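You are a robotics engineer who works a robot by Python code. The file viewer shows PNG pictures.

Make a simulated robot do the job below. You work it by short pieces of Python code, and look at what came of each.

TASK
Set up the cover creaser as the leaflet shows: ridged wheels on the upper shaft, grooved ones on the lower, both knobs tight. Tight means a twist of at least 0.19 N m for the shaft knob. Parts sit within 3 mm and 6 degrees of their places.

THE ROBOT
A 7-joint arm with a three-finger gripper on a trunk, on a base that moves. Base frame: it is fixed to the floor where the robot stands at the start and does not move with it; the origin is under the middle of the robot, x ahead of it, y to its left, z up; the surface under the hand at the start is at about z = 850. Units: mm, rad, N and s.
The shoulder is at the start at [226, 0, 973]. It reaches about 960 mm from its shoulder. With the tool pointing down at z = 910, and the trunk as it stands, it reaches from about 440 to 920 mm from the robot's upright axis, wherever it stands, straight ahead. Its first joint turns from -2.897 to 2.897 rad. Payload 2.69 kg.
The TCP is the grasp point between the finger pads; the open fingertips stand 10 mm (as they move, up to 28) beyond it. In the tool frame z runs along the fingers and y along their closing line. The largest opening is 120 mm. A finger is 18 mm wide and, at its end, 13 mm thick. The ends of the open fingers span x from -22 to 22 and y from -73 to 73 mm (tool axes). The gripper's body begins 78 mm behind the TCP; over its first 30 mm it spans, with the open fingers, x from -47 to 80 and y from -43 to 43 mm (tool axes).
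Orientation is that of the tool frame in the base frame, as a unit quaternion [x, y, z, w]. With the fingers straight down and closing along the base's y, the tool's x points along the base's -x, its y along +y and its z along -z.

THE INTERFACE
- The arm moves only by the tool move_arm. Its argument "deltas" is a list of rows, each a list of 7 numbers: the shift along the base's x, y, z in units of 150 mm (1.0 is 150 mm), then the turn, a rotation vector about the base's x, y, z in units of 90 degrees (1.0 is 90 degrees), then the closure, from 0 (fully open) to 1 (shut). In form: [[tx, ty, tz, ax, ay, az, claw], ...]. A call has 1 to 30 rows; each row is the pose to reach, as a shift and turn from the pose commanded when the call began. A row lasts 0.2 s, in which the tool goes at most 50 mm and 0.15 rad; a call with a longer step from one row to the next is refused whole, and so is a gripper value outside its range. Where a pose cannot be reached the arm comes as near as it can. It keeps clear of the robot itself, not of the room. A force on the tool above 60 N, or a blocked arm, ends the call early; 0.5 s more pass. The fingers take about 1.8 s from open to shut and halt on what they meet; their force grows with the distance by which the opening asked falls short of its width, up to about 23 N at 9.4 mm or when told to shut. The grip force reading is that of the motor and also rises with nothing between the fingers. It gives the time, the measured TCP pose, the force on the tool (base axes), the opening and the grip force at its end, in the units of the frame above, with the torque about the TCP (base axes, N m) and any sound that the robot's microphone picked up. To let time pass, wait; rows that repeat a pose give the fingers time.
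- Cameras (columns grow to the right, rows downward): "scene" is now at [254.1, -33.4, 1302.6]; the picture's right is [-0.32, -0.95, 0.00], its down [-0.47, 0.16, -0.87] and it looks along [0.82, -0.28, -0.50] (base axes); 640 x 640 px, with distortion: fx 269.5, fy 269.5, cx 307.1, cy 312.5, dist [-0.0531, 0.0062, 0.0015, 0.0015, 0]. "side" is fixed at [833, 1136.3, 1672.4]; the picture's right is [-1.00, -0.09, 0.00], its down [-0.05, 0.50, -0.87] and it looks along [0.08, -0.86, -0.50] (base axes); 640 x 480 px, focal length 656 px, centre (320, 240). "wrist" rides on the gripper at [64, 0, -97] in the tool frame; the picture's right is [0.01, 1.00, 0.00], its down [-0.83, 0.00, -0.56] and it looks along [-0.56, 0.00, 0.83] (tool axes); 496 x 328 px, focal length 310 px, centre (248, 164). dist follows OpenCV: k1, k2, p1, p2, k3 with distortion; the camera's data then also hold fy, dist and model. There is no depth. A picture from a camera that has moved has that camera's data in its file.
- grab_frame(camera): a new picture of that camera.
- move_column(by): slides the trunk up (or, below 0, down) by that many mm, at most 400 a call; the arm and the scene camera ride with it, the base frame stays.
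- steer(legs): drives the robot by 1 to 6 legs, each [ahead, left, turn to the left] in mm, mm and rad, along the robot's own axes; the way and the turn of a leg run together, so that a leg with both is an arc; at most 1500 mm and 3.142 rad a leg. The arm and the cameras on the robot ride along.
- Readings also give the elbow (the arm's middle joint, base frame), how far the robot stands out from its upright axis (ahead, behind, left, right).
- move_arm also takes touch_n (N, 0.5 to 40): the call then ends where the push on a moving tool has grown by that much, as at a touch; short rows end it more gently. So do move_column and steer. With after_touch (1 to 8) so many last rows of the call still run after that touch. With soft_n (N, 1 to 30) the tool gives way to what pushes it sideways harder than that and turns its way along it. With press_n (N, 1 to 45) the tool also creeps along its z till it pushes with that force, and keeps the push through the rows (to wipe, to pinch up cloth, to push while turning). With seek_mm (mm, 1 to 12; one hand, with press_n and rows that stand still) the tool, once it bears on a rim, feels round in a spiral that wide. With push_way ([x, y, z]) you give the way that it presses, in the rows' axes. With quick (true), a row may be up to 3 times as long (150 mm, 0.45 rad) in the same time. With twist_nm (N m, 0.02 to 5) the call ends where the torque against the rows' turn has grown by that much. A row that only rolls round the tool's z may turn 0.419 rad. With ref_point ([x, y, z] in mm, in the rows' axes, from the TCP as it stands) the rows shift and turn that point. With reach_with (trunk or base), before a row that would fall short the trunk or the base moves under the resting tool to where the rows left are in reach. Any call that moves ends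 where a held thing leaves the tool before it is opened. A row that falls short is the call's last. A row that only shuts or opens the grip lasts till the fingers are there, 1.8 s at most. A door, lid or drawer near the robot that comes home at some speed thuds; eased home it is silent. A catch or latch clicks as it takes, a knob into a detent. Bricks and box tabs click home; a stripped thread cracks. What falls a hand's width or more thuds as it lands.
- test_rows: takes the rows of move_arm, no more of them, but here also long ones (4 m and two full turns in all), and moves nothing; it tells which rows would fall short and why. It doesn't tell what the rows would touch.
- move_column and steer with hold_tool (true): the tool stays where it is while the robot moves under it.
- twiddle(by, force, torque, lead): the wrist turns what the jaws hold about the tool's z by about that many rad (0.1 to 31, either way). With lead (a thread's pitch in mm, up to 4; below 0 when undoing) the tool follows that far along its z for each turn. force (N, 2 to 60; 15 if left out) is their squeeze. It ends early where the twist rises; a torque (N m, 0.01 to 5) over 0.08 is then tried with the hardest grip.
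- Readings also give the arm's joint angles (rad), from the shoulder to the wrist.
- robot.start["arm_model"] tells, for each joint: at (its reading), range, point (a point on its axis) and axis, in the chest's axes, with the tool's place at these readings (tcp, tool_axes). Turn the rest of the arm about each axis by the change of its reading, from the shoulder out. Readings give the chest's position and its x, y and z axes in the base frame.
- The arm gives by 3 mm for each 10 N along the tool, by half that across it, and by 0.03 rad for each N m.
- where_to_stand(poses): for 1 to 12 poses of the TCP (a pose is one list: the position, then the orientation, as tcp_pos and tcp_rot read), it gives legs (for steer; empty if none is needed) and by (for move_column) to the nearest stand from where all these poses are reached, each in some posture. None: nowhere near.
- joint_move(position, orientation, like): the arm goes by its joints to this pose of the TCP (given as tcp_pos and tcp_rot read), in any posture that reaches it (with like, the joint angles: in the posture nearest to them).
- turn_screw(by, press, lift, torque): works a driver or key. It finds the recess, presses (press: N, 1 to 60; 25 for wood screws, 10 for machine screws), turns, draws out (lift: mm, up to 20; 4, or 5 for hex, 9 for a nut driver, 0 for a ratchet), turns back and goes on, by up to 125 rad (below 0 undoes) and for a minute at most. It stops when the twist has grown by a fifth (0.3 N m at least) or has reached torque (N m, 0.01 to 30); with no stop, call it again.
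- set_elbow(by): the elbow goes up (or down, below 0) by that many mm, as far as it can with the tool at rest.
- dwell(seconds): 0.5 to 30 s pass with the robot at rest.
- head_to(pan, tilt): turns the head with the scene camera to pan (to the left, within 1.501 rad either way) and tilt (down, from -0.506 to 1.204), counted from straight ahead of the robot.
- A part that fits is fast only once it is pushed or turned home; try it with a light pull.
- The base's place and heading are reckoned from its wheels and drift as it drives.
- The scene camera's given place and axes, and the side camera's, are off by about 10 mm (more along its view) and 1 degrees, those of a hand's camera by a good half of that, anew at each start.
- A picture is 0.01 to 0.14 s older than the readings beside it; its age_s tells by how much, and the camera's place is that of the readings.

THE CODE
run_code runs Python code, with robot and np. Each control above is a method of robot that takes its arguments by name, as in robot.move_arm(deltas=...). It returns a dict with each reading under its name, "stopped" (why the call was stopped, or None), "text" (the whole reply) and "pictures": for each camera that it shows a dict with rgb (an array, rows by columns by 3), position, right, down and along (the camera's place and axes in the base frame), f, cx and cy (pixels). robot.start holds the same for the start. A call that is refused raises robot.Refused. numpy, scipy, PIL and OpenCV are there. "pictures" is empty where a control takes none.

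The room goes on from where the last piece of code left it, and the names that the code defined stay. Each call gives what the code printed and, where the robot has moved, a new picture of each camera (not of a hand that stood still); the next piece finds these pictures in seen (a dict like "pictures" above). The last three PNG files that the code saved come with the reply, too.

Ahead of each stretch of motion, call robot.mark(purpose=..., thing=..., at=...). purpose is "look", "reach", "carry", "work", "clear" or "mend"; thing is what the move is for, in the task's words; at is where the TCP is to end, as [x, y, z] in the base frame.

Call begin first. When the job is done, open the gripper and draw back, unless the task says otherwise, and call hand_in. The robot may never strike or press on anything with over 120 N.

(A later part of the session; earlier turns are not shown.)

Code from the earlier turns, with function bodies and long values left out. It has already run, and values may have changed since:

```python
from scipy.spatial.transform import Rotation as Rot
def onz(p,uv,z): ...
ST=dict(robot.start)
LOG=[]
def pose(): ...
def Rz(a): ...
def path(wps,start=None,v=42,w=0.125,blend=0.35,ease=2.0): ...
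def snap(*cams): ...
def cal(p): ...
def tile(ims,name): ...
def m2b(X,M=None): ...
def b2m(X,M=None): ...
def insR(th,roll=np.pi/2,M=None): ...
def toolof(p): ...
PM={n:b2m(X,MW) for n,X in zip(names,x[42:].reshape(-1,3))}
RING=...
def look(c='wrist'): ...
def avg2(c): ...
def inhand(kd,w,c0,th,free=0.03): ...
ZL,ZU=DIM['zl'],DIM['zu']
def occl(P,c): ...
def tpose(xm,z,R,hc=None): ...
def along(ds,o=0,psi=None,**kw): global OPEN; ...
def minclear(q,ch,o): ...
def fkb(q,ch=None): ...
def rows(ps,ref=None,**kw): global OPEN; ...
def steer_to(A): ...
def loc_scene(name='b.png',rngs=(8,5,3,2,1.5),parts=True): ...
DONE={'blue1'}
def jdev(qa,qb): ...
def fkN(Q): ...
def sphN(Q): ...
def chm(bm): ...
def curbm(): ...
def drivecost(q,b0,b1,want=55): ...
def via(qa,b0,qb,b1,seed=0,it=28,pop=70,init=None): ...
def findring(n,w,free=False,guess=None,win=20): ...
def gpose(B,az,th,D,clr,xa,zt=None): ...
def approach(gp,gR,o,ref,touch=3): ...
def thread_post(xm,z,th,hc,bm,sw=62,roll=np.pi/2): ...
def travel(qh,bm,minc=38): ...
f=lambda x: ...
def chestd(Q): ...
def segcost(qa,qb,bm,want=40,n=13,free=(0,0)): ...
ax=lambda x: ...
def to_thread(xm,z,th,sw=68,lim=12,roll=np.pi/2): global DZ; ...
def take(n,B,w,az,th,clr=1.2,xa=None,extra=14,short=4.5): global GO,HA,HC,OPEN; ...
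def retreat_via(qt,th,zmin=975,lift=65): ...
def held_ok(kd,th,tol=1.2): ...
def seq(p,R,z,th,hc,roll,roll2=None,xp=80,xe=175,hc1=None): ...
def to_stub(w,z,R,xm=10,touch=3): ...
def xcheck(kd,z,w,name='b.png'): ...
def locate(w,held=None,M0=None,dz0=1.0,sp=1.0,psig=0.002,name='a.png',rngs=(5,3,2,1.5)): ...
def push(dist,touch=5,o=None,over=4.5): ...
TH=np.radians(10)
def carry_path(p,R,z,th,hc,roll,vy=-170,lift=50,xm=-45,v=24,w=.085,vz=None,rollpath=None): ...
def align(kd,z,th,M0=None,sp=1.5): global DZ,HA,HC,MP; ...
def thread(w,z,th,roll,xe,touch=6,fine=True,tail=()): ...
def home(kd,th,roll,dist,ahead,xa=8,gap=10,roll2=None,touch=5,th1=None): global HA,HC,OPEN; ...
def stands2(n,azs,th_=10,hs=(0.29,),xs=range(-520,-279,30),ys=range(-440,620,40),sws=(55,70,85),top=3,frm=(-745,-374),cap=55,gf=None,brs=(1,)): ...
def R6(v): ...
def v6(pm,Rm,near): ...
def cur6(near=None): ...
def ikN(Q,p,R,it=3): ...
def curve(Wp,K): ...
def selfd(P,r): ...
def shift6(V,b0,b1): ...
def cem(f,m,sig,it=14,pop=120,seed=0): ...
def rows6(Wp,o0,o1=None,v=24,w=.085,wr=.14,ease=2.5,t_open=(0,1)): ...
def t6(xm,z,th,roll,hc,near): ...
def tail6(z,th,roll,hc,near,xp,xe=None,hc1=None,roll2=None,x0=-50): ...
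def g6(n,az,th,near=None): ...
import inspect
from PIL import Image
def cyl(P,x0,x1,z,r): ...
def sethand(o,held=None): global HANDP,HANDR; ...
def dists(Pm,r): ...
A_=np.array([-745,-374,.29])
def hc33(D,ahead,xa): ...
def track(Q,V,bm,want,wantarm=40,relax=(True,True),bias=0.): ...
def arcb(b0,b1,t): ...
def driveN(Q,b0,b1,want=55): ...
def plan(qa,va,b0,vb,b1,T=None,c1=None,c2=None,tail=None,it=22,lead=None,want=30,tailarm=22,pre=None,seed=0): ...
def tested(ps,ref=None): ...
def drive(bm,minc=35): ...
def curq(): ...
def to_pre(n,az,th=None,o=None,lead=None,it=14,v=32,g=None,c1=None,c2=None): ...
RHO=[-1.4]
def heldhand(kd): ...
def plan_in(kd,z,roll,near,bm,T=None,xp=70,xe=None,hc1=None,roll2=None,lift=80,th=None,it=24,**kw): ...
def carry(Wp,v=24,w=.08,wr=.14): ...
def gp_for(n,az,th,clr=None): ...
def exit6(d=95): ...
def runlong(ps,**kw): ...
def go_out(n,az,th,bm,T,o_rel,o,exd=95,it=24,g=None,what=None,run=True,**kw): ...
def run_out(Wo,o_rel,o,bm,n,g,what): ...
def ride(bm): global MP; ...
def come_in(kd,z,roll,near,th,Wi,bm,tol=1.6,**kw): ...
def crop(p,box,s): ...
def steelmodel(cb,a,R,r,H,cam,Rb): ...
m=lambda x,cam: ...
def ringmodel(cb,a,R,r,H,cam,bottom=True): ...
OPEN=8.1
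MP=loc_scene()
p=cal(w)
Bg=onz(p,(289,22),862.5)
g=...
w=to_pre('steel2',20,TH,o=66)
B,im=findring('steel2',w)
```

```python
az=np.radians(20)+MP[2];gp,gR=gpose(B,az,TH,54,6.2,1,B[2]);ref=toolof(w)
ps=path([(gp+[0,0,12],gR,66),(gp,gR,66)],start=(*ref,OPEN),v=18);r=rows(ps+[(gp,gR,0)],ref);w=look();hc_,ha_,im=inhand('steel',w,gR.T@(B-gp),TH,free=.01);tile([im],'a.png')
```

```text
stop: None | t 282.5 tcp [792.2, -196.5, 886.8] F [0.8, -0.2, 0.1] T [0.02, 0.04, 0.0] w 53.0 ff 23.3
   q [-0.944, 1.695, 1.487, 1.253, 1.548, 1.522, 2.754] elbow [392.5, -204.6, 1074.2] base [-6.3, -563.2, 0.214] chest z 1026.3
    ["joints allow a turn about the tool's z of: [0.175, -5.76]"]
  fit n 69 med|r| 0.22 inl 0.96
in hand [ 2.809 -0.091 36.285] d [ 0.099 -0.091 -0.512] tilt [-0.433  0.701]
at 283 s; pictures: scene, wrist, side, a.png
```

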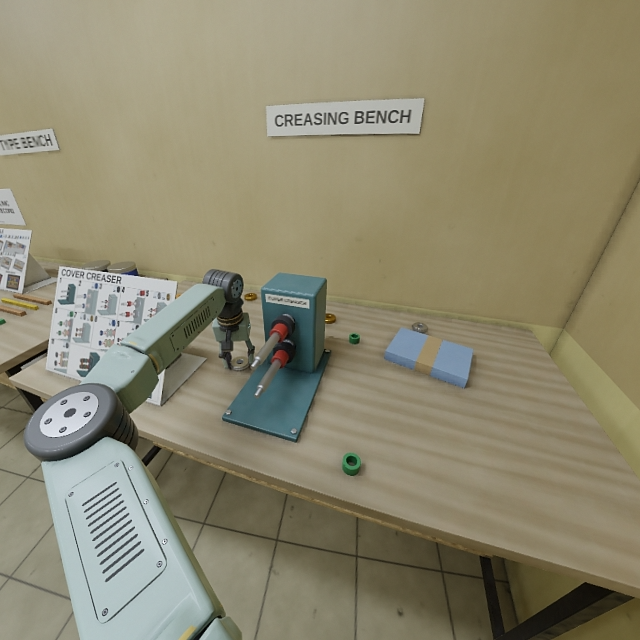

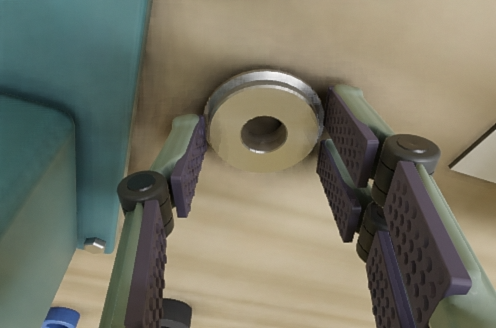

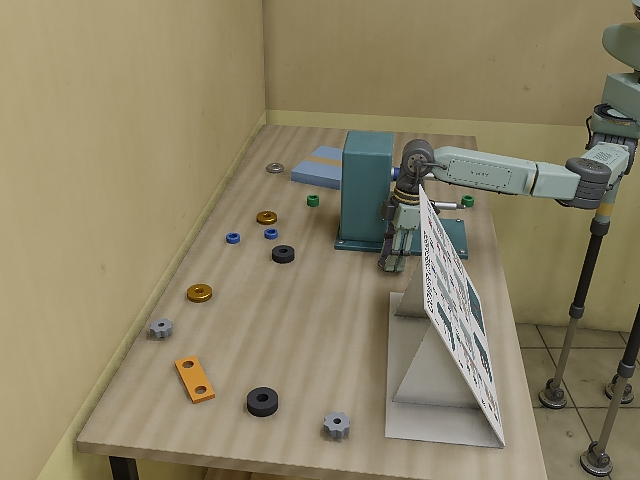

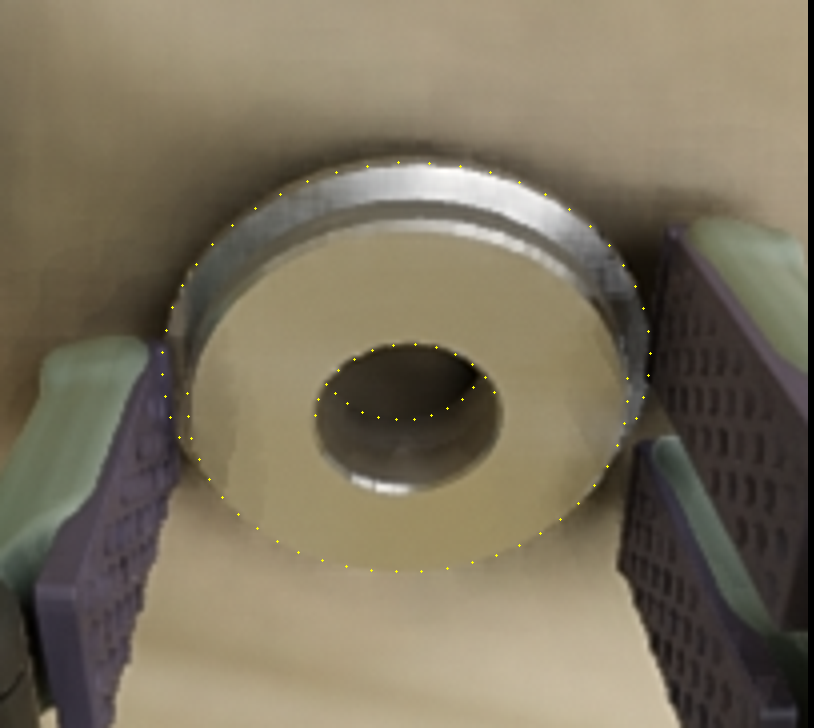

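```python
tp,tR=pose();p1=tp+[0,0,-4.6]
r=rows([(tp,tR,62),(tp+[0,0,-2.5],tR,62),(p1,tR,62),(p1,tR,0)]);w=look();HC,HA,im=inhand('steel',w,hc_+tR.T@[0,0,4.6],TH,free=.01);tile([im],'a.png');DONE.add('steel2')
RING['steel']=(28.04,10.0,12.4)
Wi,qi=plan_in('steel',ZU,85,-1.7,A_,T=[90,160,985,0,-.7,-1.2],xp=104,th=TH,lift=45)
```

```text
stop: None | t 284.6 tcp [791.7, -196.4, 880.7] F [0.4, -0.8, 0.6] T [-0.03, 0.03, 0.0] w 53.0 ff 22.7
   q [-0.944, 1.688, 1.492, 1.257, 1.552, 1.515, 2.751] elbow [391.1, -205.5, 1068.9] base [-6.3, -563.2, 0.214] chest z 1026.3
    ["joints allow a turn about the tool's z of: [0.175, -5.76]"]
  fit n 64 med|r| 0.21 inl 0.95
in hand [ 1.984 -0.184 31.463] d [ 0.008 -0.093 -0.299] tilt [-0.089  0.938]
plan cost 3.45
   {'arm': 33.29, 'hand': -10.14, 'short': 9.13, 'mg': 0.25, 'self': 26.28, 'len': 154.3, 'step': 0.13}
   {'drive': 57.12}
   {'arm': 229.12, 'hand': 32.61, 'short': 0.0, 'mg': 0.22, 'self': 10.16, 'len': 74.52, 'step': 0.04}
   {'arm': 120.97, 'hand': -37.86, 'short': 0.0, 'mg': 0.19, 'self': 30.4, 'len': 154.0, 'step': 0.13}
   q [-1.57  1.43  1.22  1.97  1.71  1.02  1.6 ] [-1.66  0.89  1.26  2.34  2.43  0.73  1.09] [-1.18  0.97  1.12  1.96  2.67  0.69  0.98]
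   ctrl [[167, 144, 926, 0.1, -0.2, -0.4], [118, 151, 960, 0.0, -0.5, -0.8], [66, 155, 986, 0.1, -0.9, -1.4]]
   ctrl [[-80, 33, 1002, 0.2, -1.2, -1.6], [-81, -4, 1020, 0.3, -1.5, -1.8]]
at 285 s; pictures: scene, wrist, side, a.png
```

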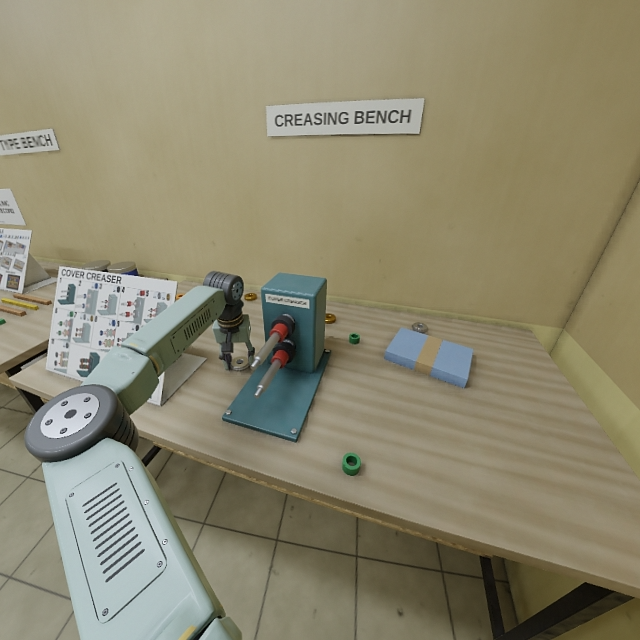

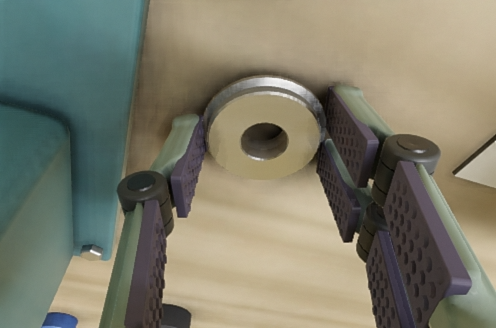

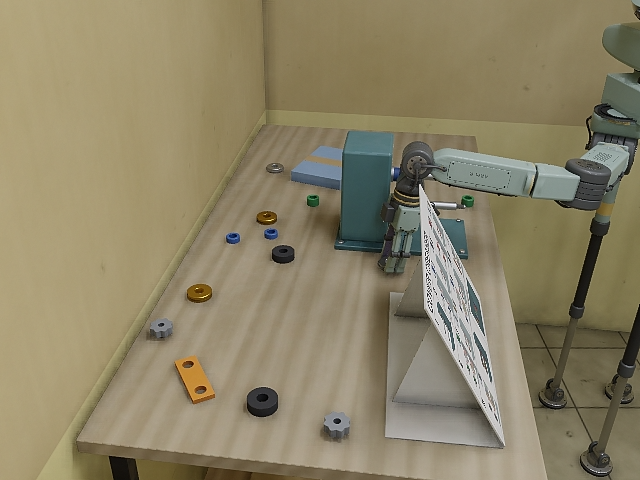

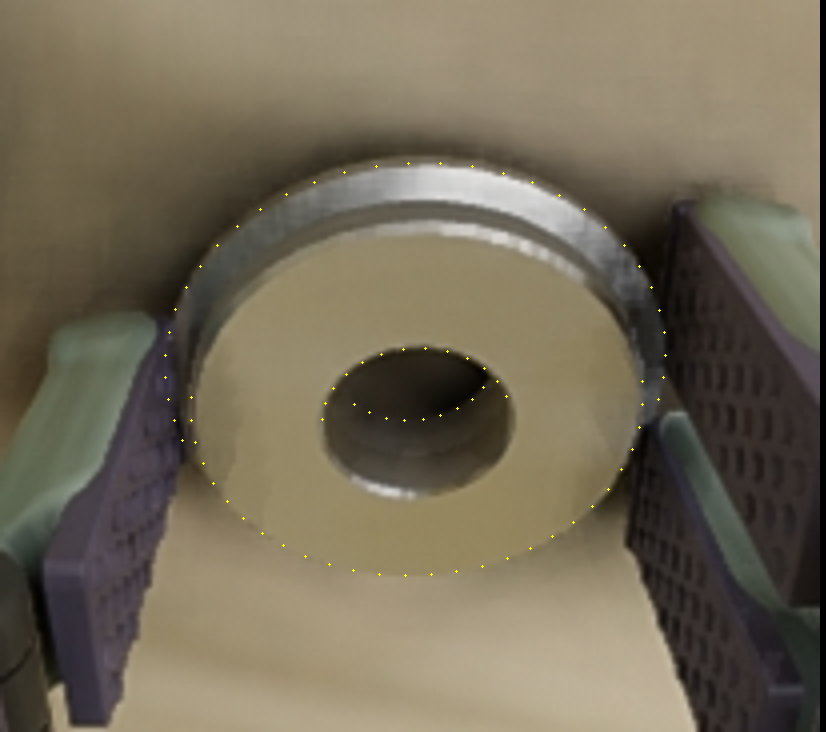

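```python
robot.mark(purpose='carry',thing='ridged wheel to the upper shaft',at=[float(v) for v in m2b(Wi[-1][-1][:3])])
ps=rows6(Wi[0],0,0,v=15,w=.05,wr=.09);print(len(ps),[round(p[0][2]) for p in ps]);tested(ps);ims=[]
for a,b_ in((0,7),(7,14)):
    r=rows(ps[a:b_]);ok,im=held_ok('steel',TH);ims.append(im)
    if not ok: break
tile(ims,'a.png');print(ok)
```

```text
20 [884, 892, 906, 920, 932, 940, 945, 950, 954, 958, 962, 965, 968, 972, 975, 978, 981, 984, 985, 986]
stop: None | t 286.4 tcp [761.9, -190.0, 947.7] F [-1.1, 0.6, -2.0] T [-0.01, 0.0, 0.03] w 53.0 ff 22.4
   q [-1.14, 1.719, 1.367, 1.475, 1.525, 1.433, 2.464] elbow [328.2, -178.6, 1086.8] base [-6.3, -563.2, 0.214] chest z 1025.8
    ["joints allow a turn about the tool's z of: [0.524, -5.411]"]
  fit n 71 med|r| 0.25 inl 0.85
in hand [ 1.9   -0.262 31.511] d [-0.084 -0.078  0.048] tilt [-0.766  0.586]
held: edge points 66
stop: None | t 288.2 tcp [721.3, -181.3, 969.8] F [-0.3, -0.3, -1.1] T [0.03, 0.0, 0.02] w 52.7 ff 20.8
   q [-1.422, 1.574, 1.244, 1.798, 1.609, 1.196, 1.946] elbow [228.4, -154.7, 1036.7] base [-6.3, -563.2, 0.214] chest z 1023.1
    ["joints allow a turn about the tool's z of: [1.047, -4.887]"]
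  fit n 72 med|r| 0.15 inl 0.94
in hand [ 2.505 -0.195 32.646] d [ 0.521 -0.011  1.183] tilt [ 0.476 -0.867]
held: edge points 14
False
at 288 s; pictures: scene, wrist, side, a.png
```

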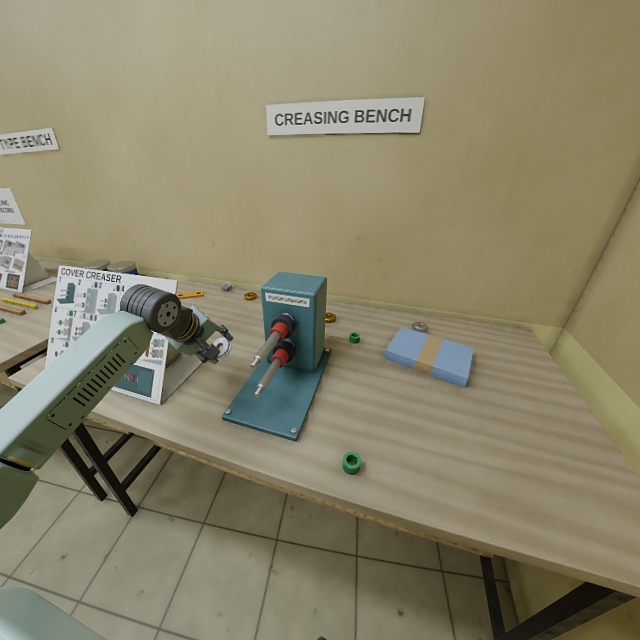

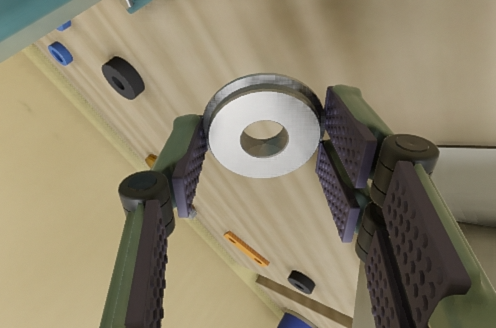

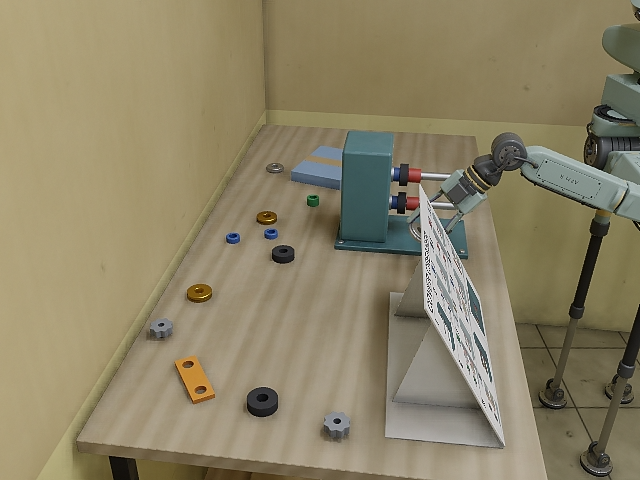

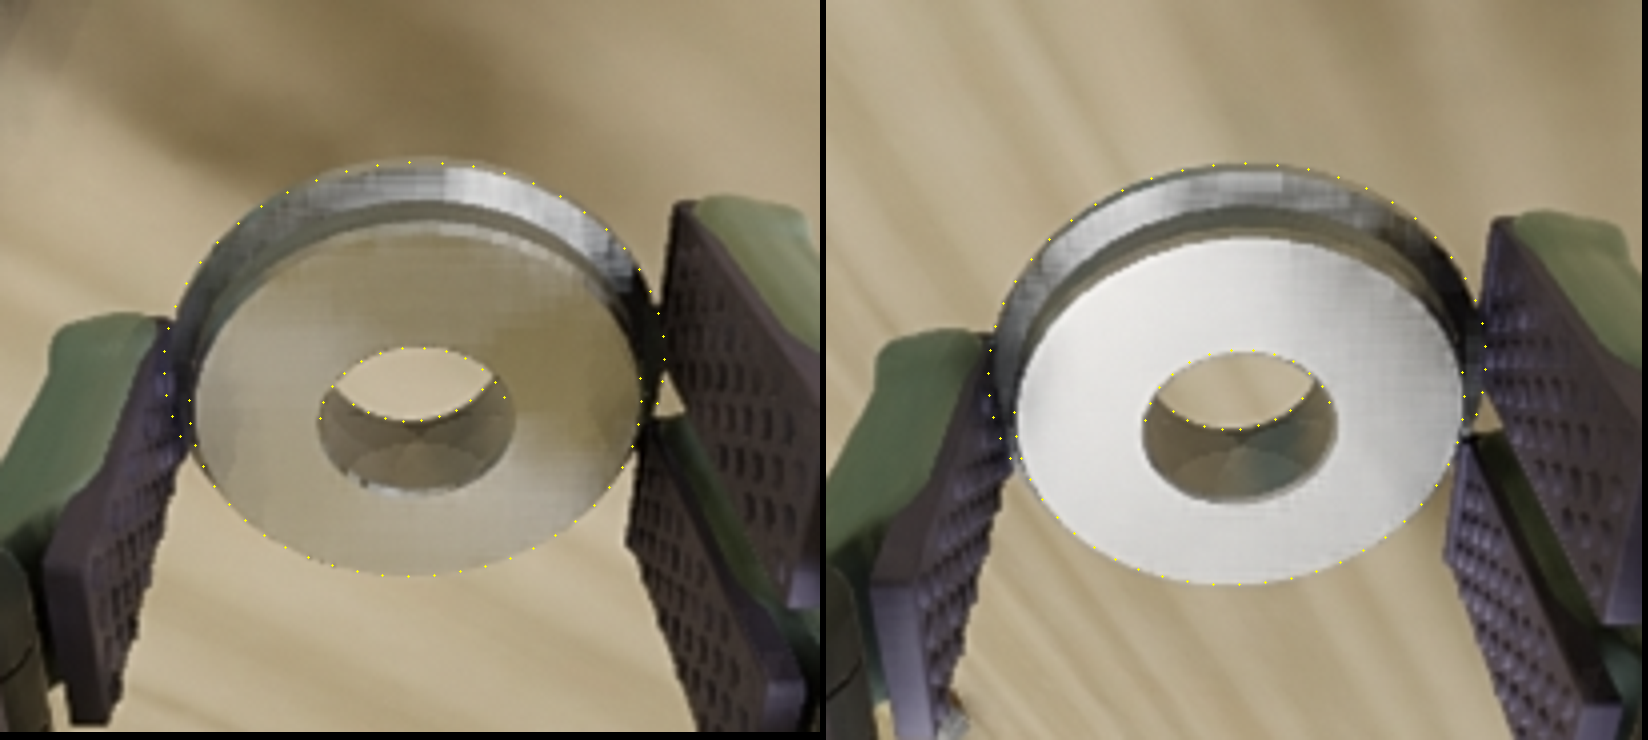

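```python
w=look();hc_,ha_,im=inhand('steel',w,np.array([2.5,-.2,32.6]),TH,free=.03);print(w['width'],ST['time'],ST['finger_force']);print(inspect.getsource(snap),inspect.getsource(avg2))
print(np.degrees(np.arctan2(-ha_[0],-ha_[2])),np.degrees(ha_[1]));tile([im],'a.png')
```

```text
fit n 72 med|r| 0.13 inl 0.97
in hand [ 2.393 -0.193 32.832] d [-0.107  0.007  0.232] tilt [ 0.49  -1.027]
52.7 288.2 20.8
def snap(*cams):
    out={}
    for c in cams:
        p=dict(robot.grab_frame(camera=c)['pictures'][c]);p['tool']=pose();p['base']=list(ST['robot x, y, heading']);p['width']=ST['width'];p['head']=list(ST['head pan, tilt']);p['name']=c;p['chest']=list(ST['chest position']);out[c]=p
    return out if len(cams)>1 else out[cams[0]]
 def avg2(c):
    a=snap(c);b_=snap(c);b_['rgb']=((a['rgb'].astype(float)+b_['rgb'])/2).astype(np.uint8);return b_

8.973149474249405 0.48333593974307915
at 288 s; pictures: a.png
```

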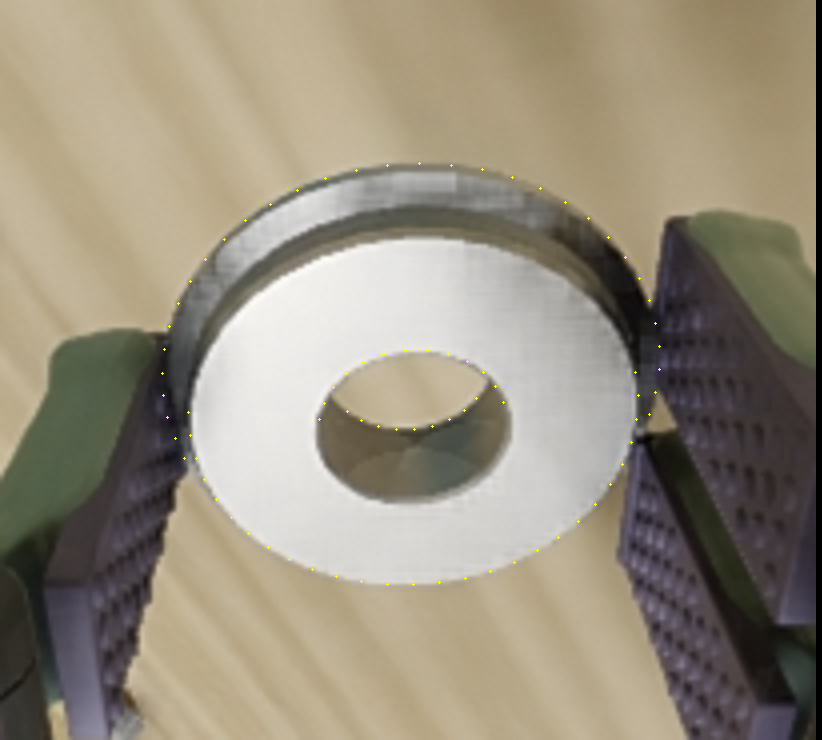

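```python
HC,HA=hc_,ha_;r=rows(ps[14:]);RHO[0]=Wi[0][-1][5];ok,im=held_ok('steel',TH);tile([im],'a.png');print(ok)
if ok: ride(A_);ok,im=held_ok('steel',TH);tile([im],'c.png');print(ok)
```

```text
stop: None | t 290.2 tcp [690.5, -180.1, 985.3] F [0.3, 0.0, -1.5] T [-0.02, 0.09, -0.04] w 52.7 ff 20.7
   q [-1.581, 1.433, 1.197, 1.981, 1.71, 1.042, 1.597] elbow [170.7, -161.8, 986.9] base [-6.3, -563.2, 0.214] chest z 1023.1
    ["joints allow a turn about the tool's z of: [1.396, -4.712]"]
  fit n 73 med|r| 0.20 inl 0.90
in hand [ 2.353 -0.142 32.833] d [-0.04   0.051  0.001] tilt [ 0.559 -0.903]
held: edge points 68
True
drive clearance 60
stop: None | t 291.9 tcp [543.9, -263.2, 987.4] F [0.1, 0.7, -1.5] T [0.02, 0.06, 0.0] w 52.7 ff 21.0
   q [-1.58, 1.435, 1.197, 1.981, 1.709, 1.044, 1.599] elbow [21.6, -243.9, 985.0] base [-151.7, -648.5, 0.214] chest z 1023.4
  fit n 74 med|r| 0.15 inl 0.97
scene: machine [ 616.759 -329.05    -0.076] change [ 1.867 -1.296 -0.004]
stand [-741.905 -377.032    0.29 ]
  fit n 73 med|r| 0.24 inl 0.85
in hand [ 2.077 -0.151 33.207] d [-0.316  0.041  0.375] tilt [ 0.848 -0.804]
held: edge points 67
True
at 292 s; pictures: scene, wrist, side, a.png, b.png, c.png
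```

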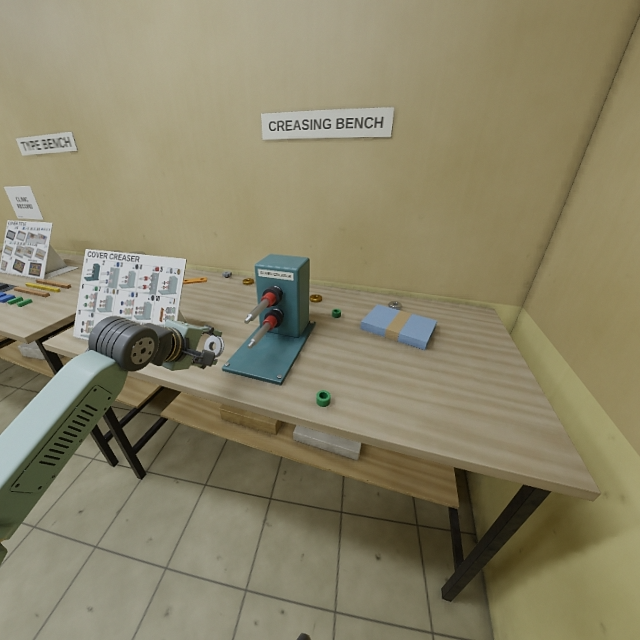

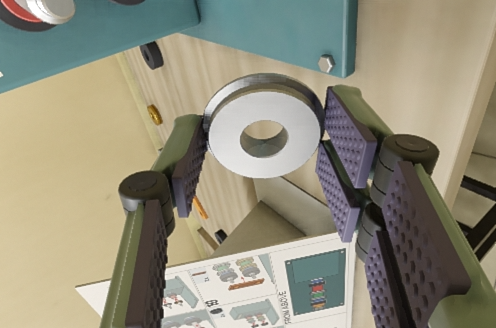

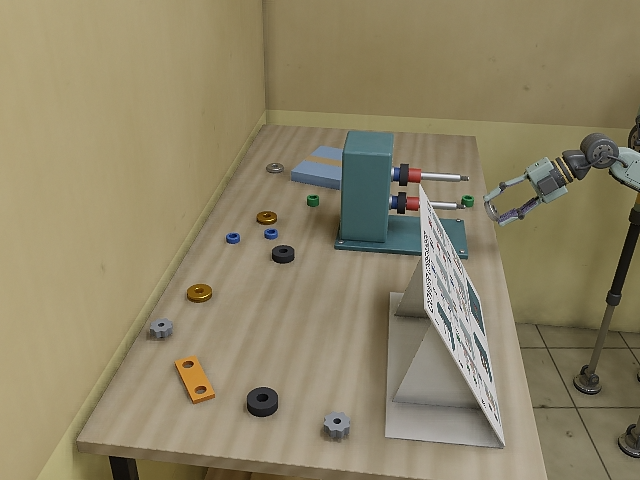

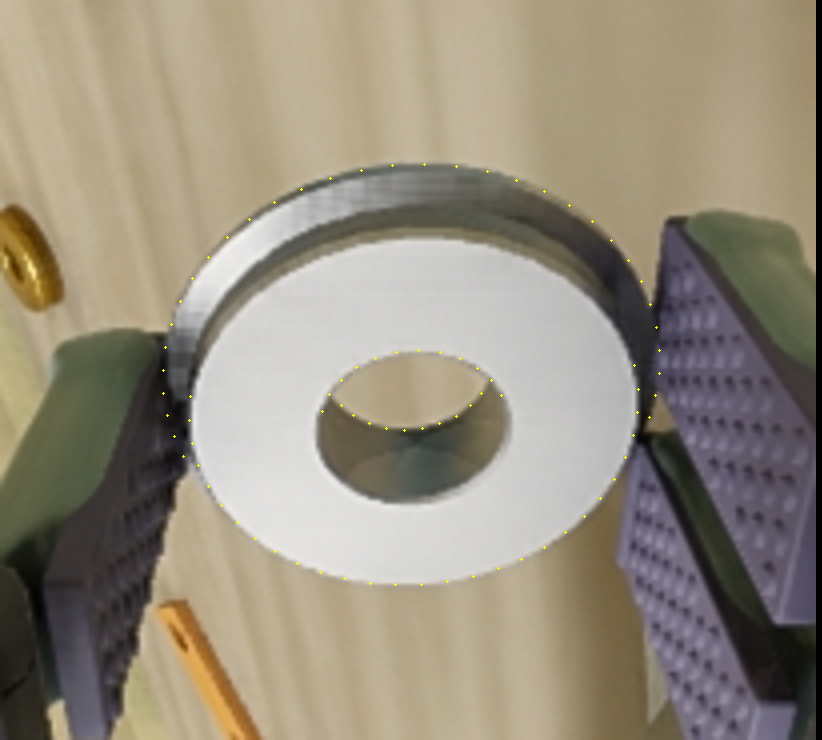

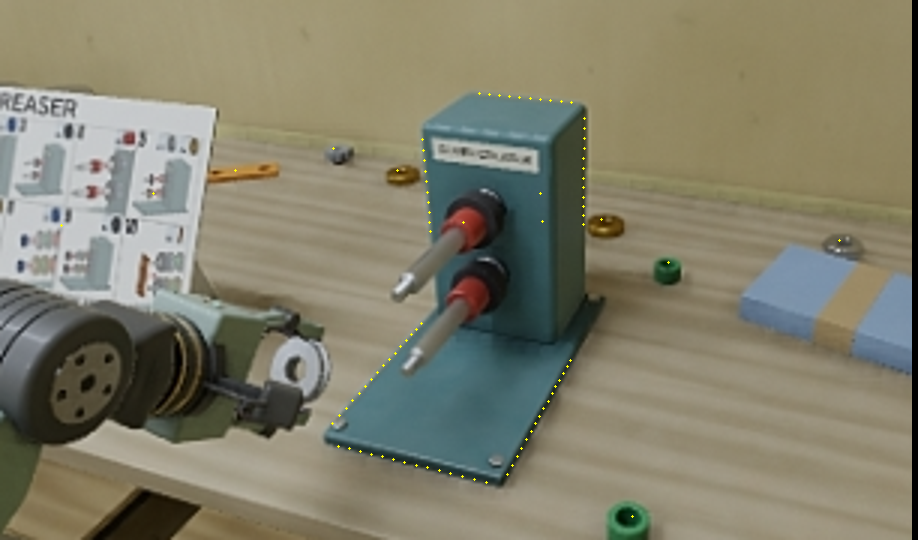

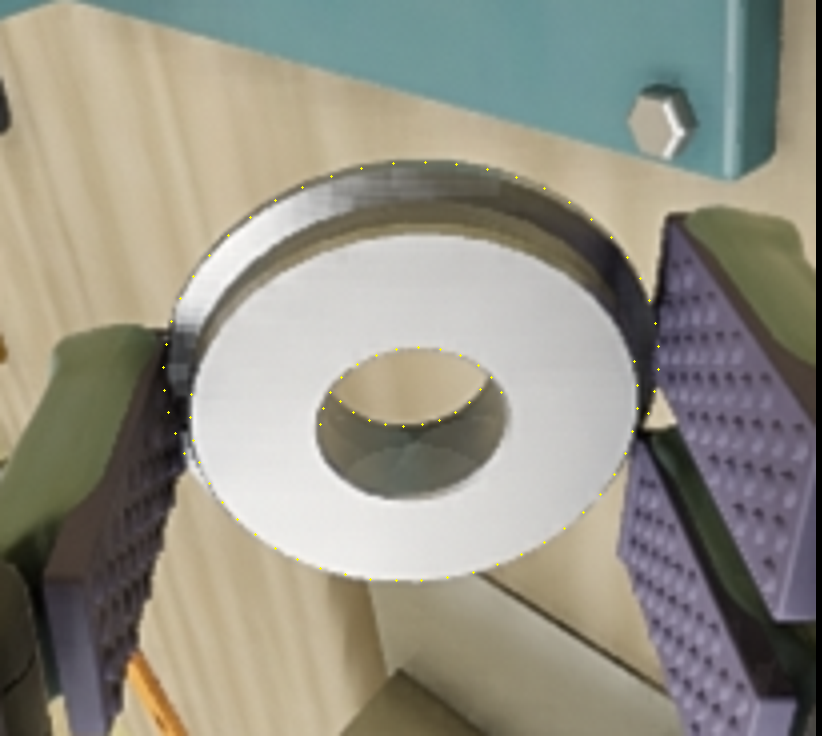

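```python
T9=np.radians(9.2);Wj,qj=plan_in('steel',ZU,85,-1.7,A_,lift=0,th=T9,it=16,xp=104);carry(Wj[0],v=16,w=.055,wr=.09);w=align('steel',ZU,T9,sp=3)
```

```text
plan cost 1.02
   {'arm': 231.01, 'hand': 33.55, 'short': 0.0, 'mg': 0.23, 'self': 7.91, 'len': 74.39, 'step': 0.04}
   {'arm': 122.3, 'hand': -38.2, 'short': 0.0, 'mg': 0.24, 'self': 27.97, 'len': 154.0, 'step': 0.13}
   q [-1.68  0.89  1.25  2.33  2.38  0.72  1.14] [-1.19  0.96  1.12  1.96  2.63  0.68  1.02]
   ctrl [[-79, 38, 999, 0.1, -1.1, -1.6], [-81, 16, 1010, 0.2, -1.4, -1.7], [-83, -3, 1019, 0.2, -1.5, -1.8]]
rows 14
stop: None | t 295.3 tcp [533.5, -324.8, 1019.0] F [-0.3, 0.4, -2.1] T [-0.01, 0.05, 0.01] w 52.7 ff 21.0
   q [-1.681, 0.908, 1.237, 2.344, 2.368, 0.731, 1.129] elbow [6.5, -316.0, 809.5] base [-152.2, -648.8, 0.214] chest z 1023.3
    ["joints allow a turn about the tool's z of: [2.618, -4.712]"]
  fit n 72 med|r| 0.23 inl 0.86
in hand [ 2.256 -0.121 33.049] d [-0.137  0.071  0.217] tilt [0.718 0.26 ]
  fit n 82 med|r| 0.28 inl 0.77
machine [ 616.111 -331.139   -0.077    1.423] change [-0.648 -2.089 -0.   ]
ring face [-48.767   2.933  -1.543]
at 295 s; pictures: scene, wrist, side, a.png, b.png
```

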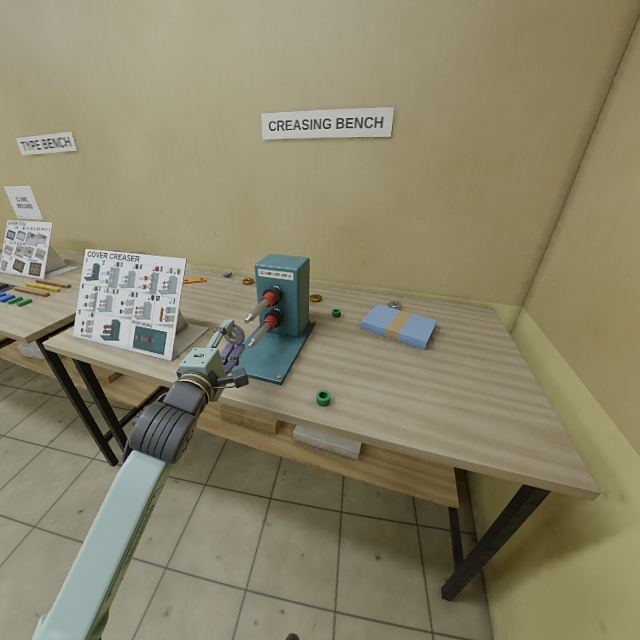

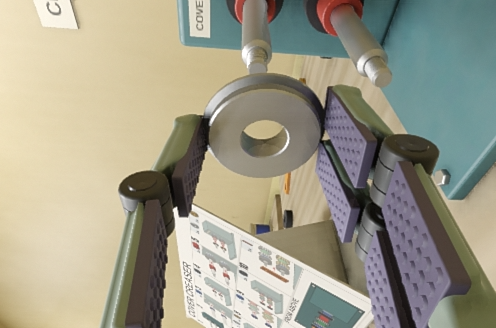

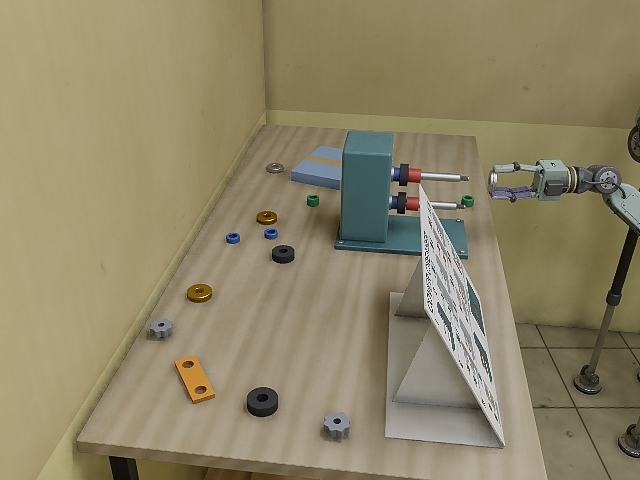

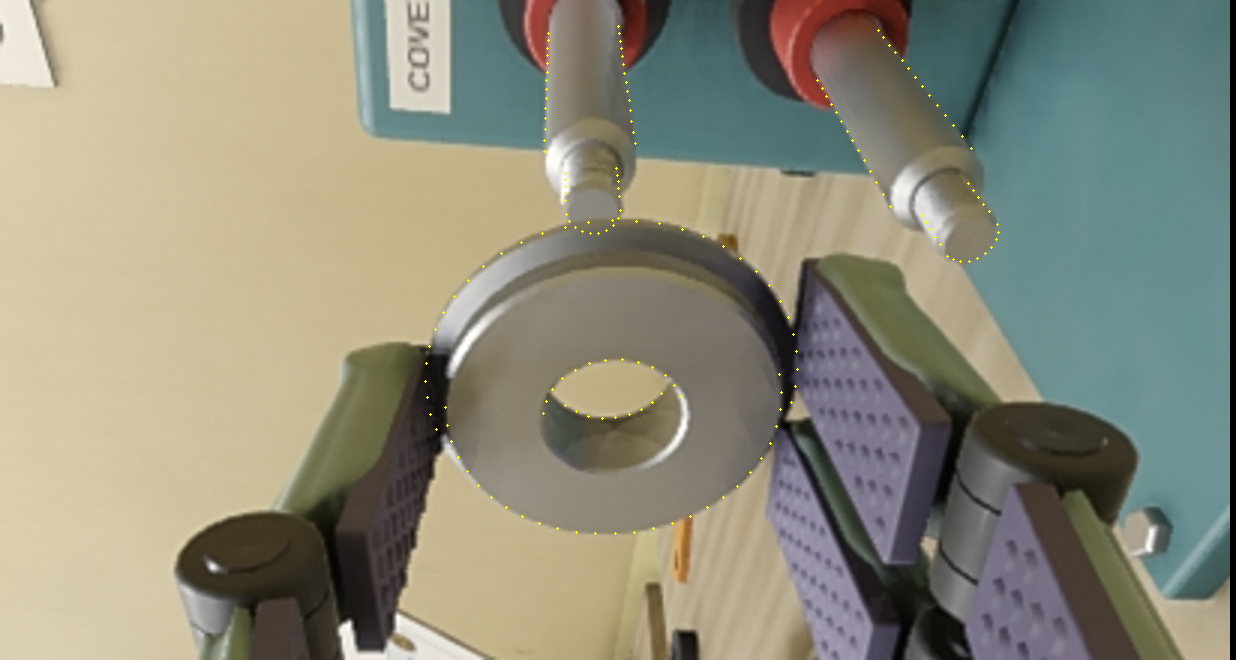

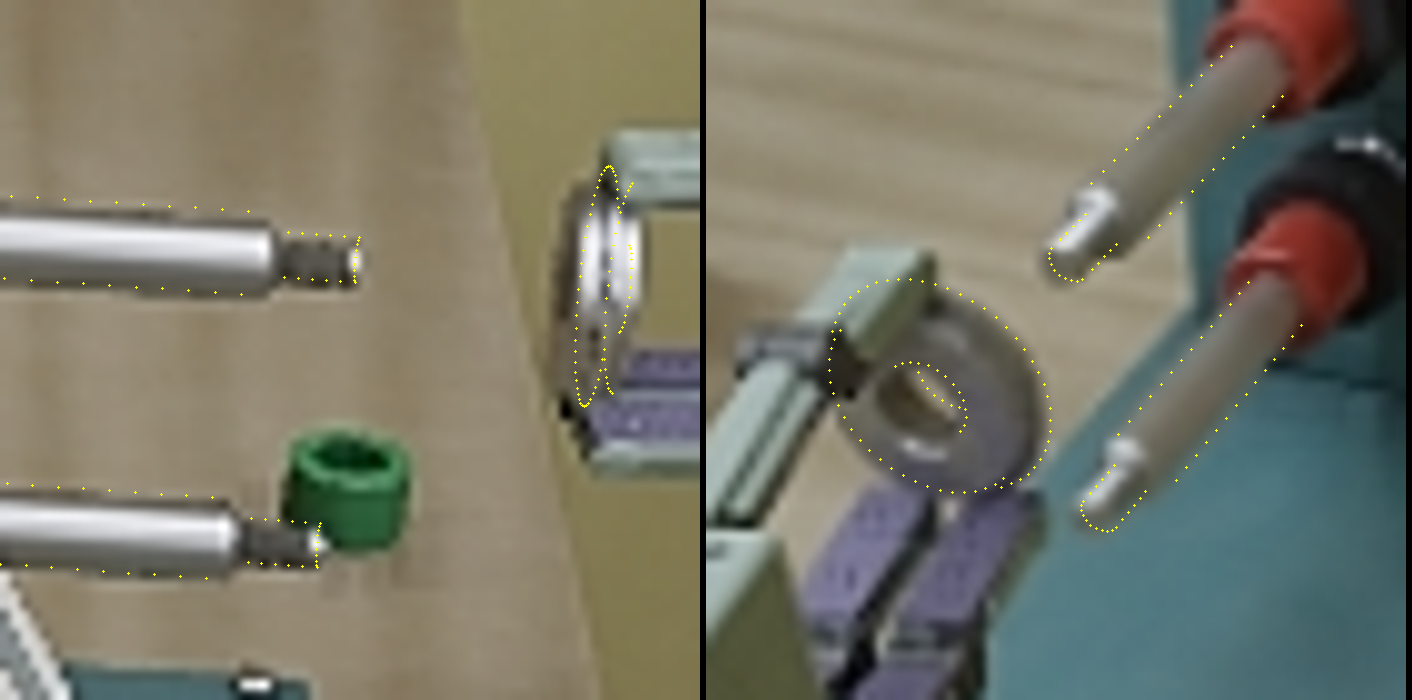

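```python
rl=np.radians(85);MP[1]+=.3;Rn=insR(T9,rl)
robot.mark(purpose='work',thing='slide ridged wheel home on the upper shaft',at=[float(v) for v in tpose(112,ZU,Rn)])
r,xm=thread(w,ZU,T9,rl,108,touch=9,tail=(109.5,111,112.5,114,115.5))
```

```text
stop: stopped in row 22: the force on the tool changed by as much as was asked; the commanded pose now lies on the row's line, as far along as the tool got | t 303.6 tcp [692.4, -337.7, 1018.8] F [-0.4, 0.3, -2.3] T [0.04, 0.0, -0.08] w 52.7 ff 20.3
   q [-1.18, 0.979, 1.107, 1.963, 2.63, 0.696, 1.004] elbow [151.9, -305.4, 836.2] base [-152.2, -648.8, 0.214] chest z 1023.6
    ["joints allow a turn about the tool's z of: [2.618, -5.411]", "stopped in row 22: the force on the tool changed by as much as was asked; the commanded pose now lies on the row's line, as far along as the tool got"]
ring face at 109.6
at 304 s; pictures: scene, wrist, side
```

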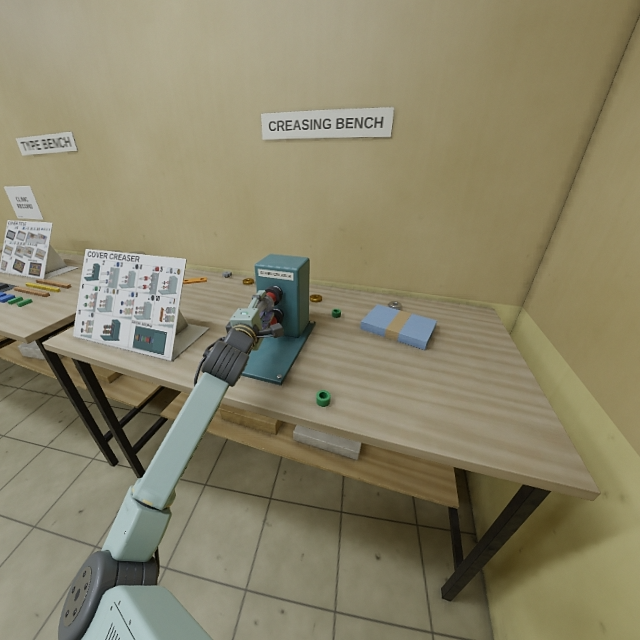

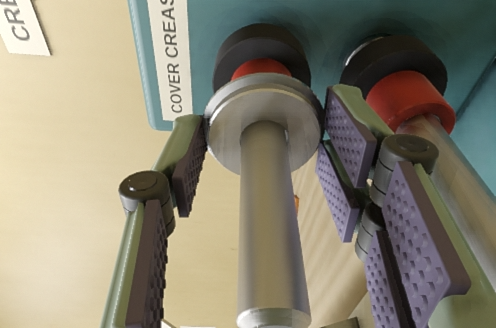

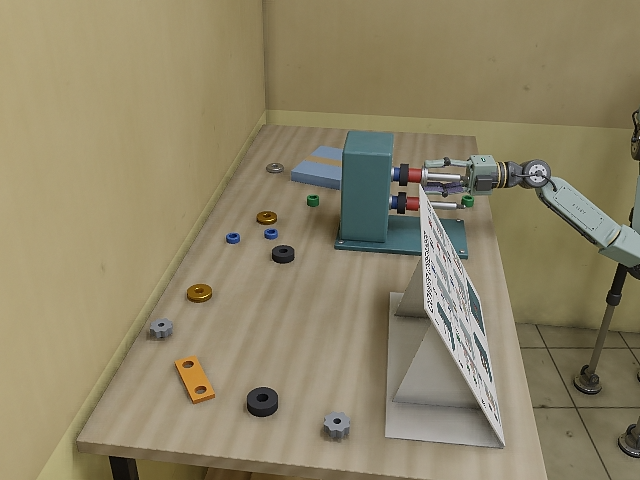

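```python
s=look('side');Image.fromarray(crop(s,(380,145,500,235),8)).save('a.png')
def nudge(back=4.5,ahead=9,o=60,touch=9):
    global HC,OPEN
    tp,tR=pose();a=Rz(MP[2])@[1,0,0]
    r=rows([(tp,tR,o),(tp-a*back,tR,o),(tp-a*back,tR,0)]);p0=pose()[0];HC=HC+tR.T@(tp-p0);assert r['width']>o-12
    r=along(np.arange(1.5,ahead+.1,1.5),touch_n=touch);tp,tR=pose();print('ring face at %.1f'%b2m(tp+tR@HC)[0]);return r
r=nudge();s=look('side');Image.fromarray(crop(s,(380,145,500,235),8)).save('b.png')
```

```text
stop: None | t 305.3 tcp [688.8, -338.0, 1020.1] F [-0.1, -0.2, -0.3] T [0.01, 0.03, 0.01] w 52.7 ff 22.5
   q [-1.189, 0.977, 1.107, 1.976, 2.621, 0.705, 1.004] elbow [151.9, -302.3, 832.2] base [-152.2, -648.8, 0.214] chest z 1023.6
    ["joints allow a turn about the tool's z of: [2.618, -5.411]"]
stop: stopped in row 5: the force on the tool changed by as much as was asked; the commanded pose now lies on the row's line, as far along as the tool got | t 306.9 tcp [690.0, -339.0, 1020.0] F [-1.1, 0.5, 0.2] T [0.02, 0.02, -0.03] w 52.1 ff 22.7
   q [-1.185, 0.977, 1.105, 1.972, 2.623, 0.705, 1.004] elbow [154.7, -304.4, 835.0] base [-152.1, -648.8, 0.214] chest z 1023.6
    ["joints allow a turn about the tool's z of: [2.618, -5.411]", "stopped in row 5: the force on the tool changed by as much as was asked; the commanded pose now lies on the row's line, as far along as the tool got"]
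ring face at 110.8
at 307 s; pictures: scene, wrist, side, a.png, b.png
```

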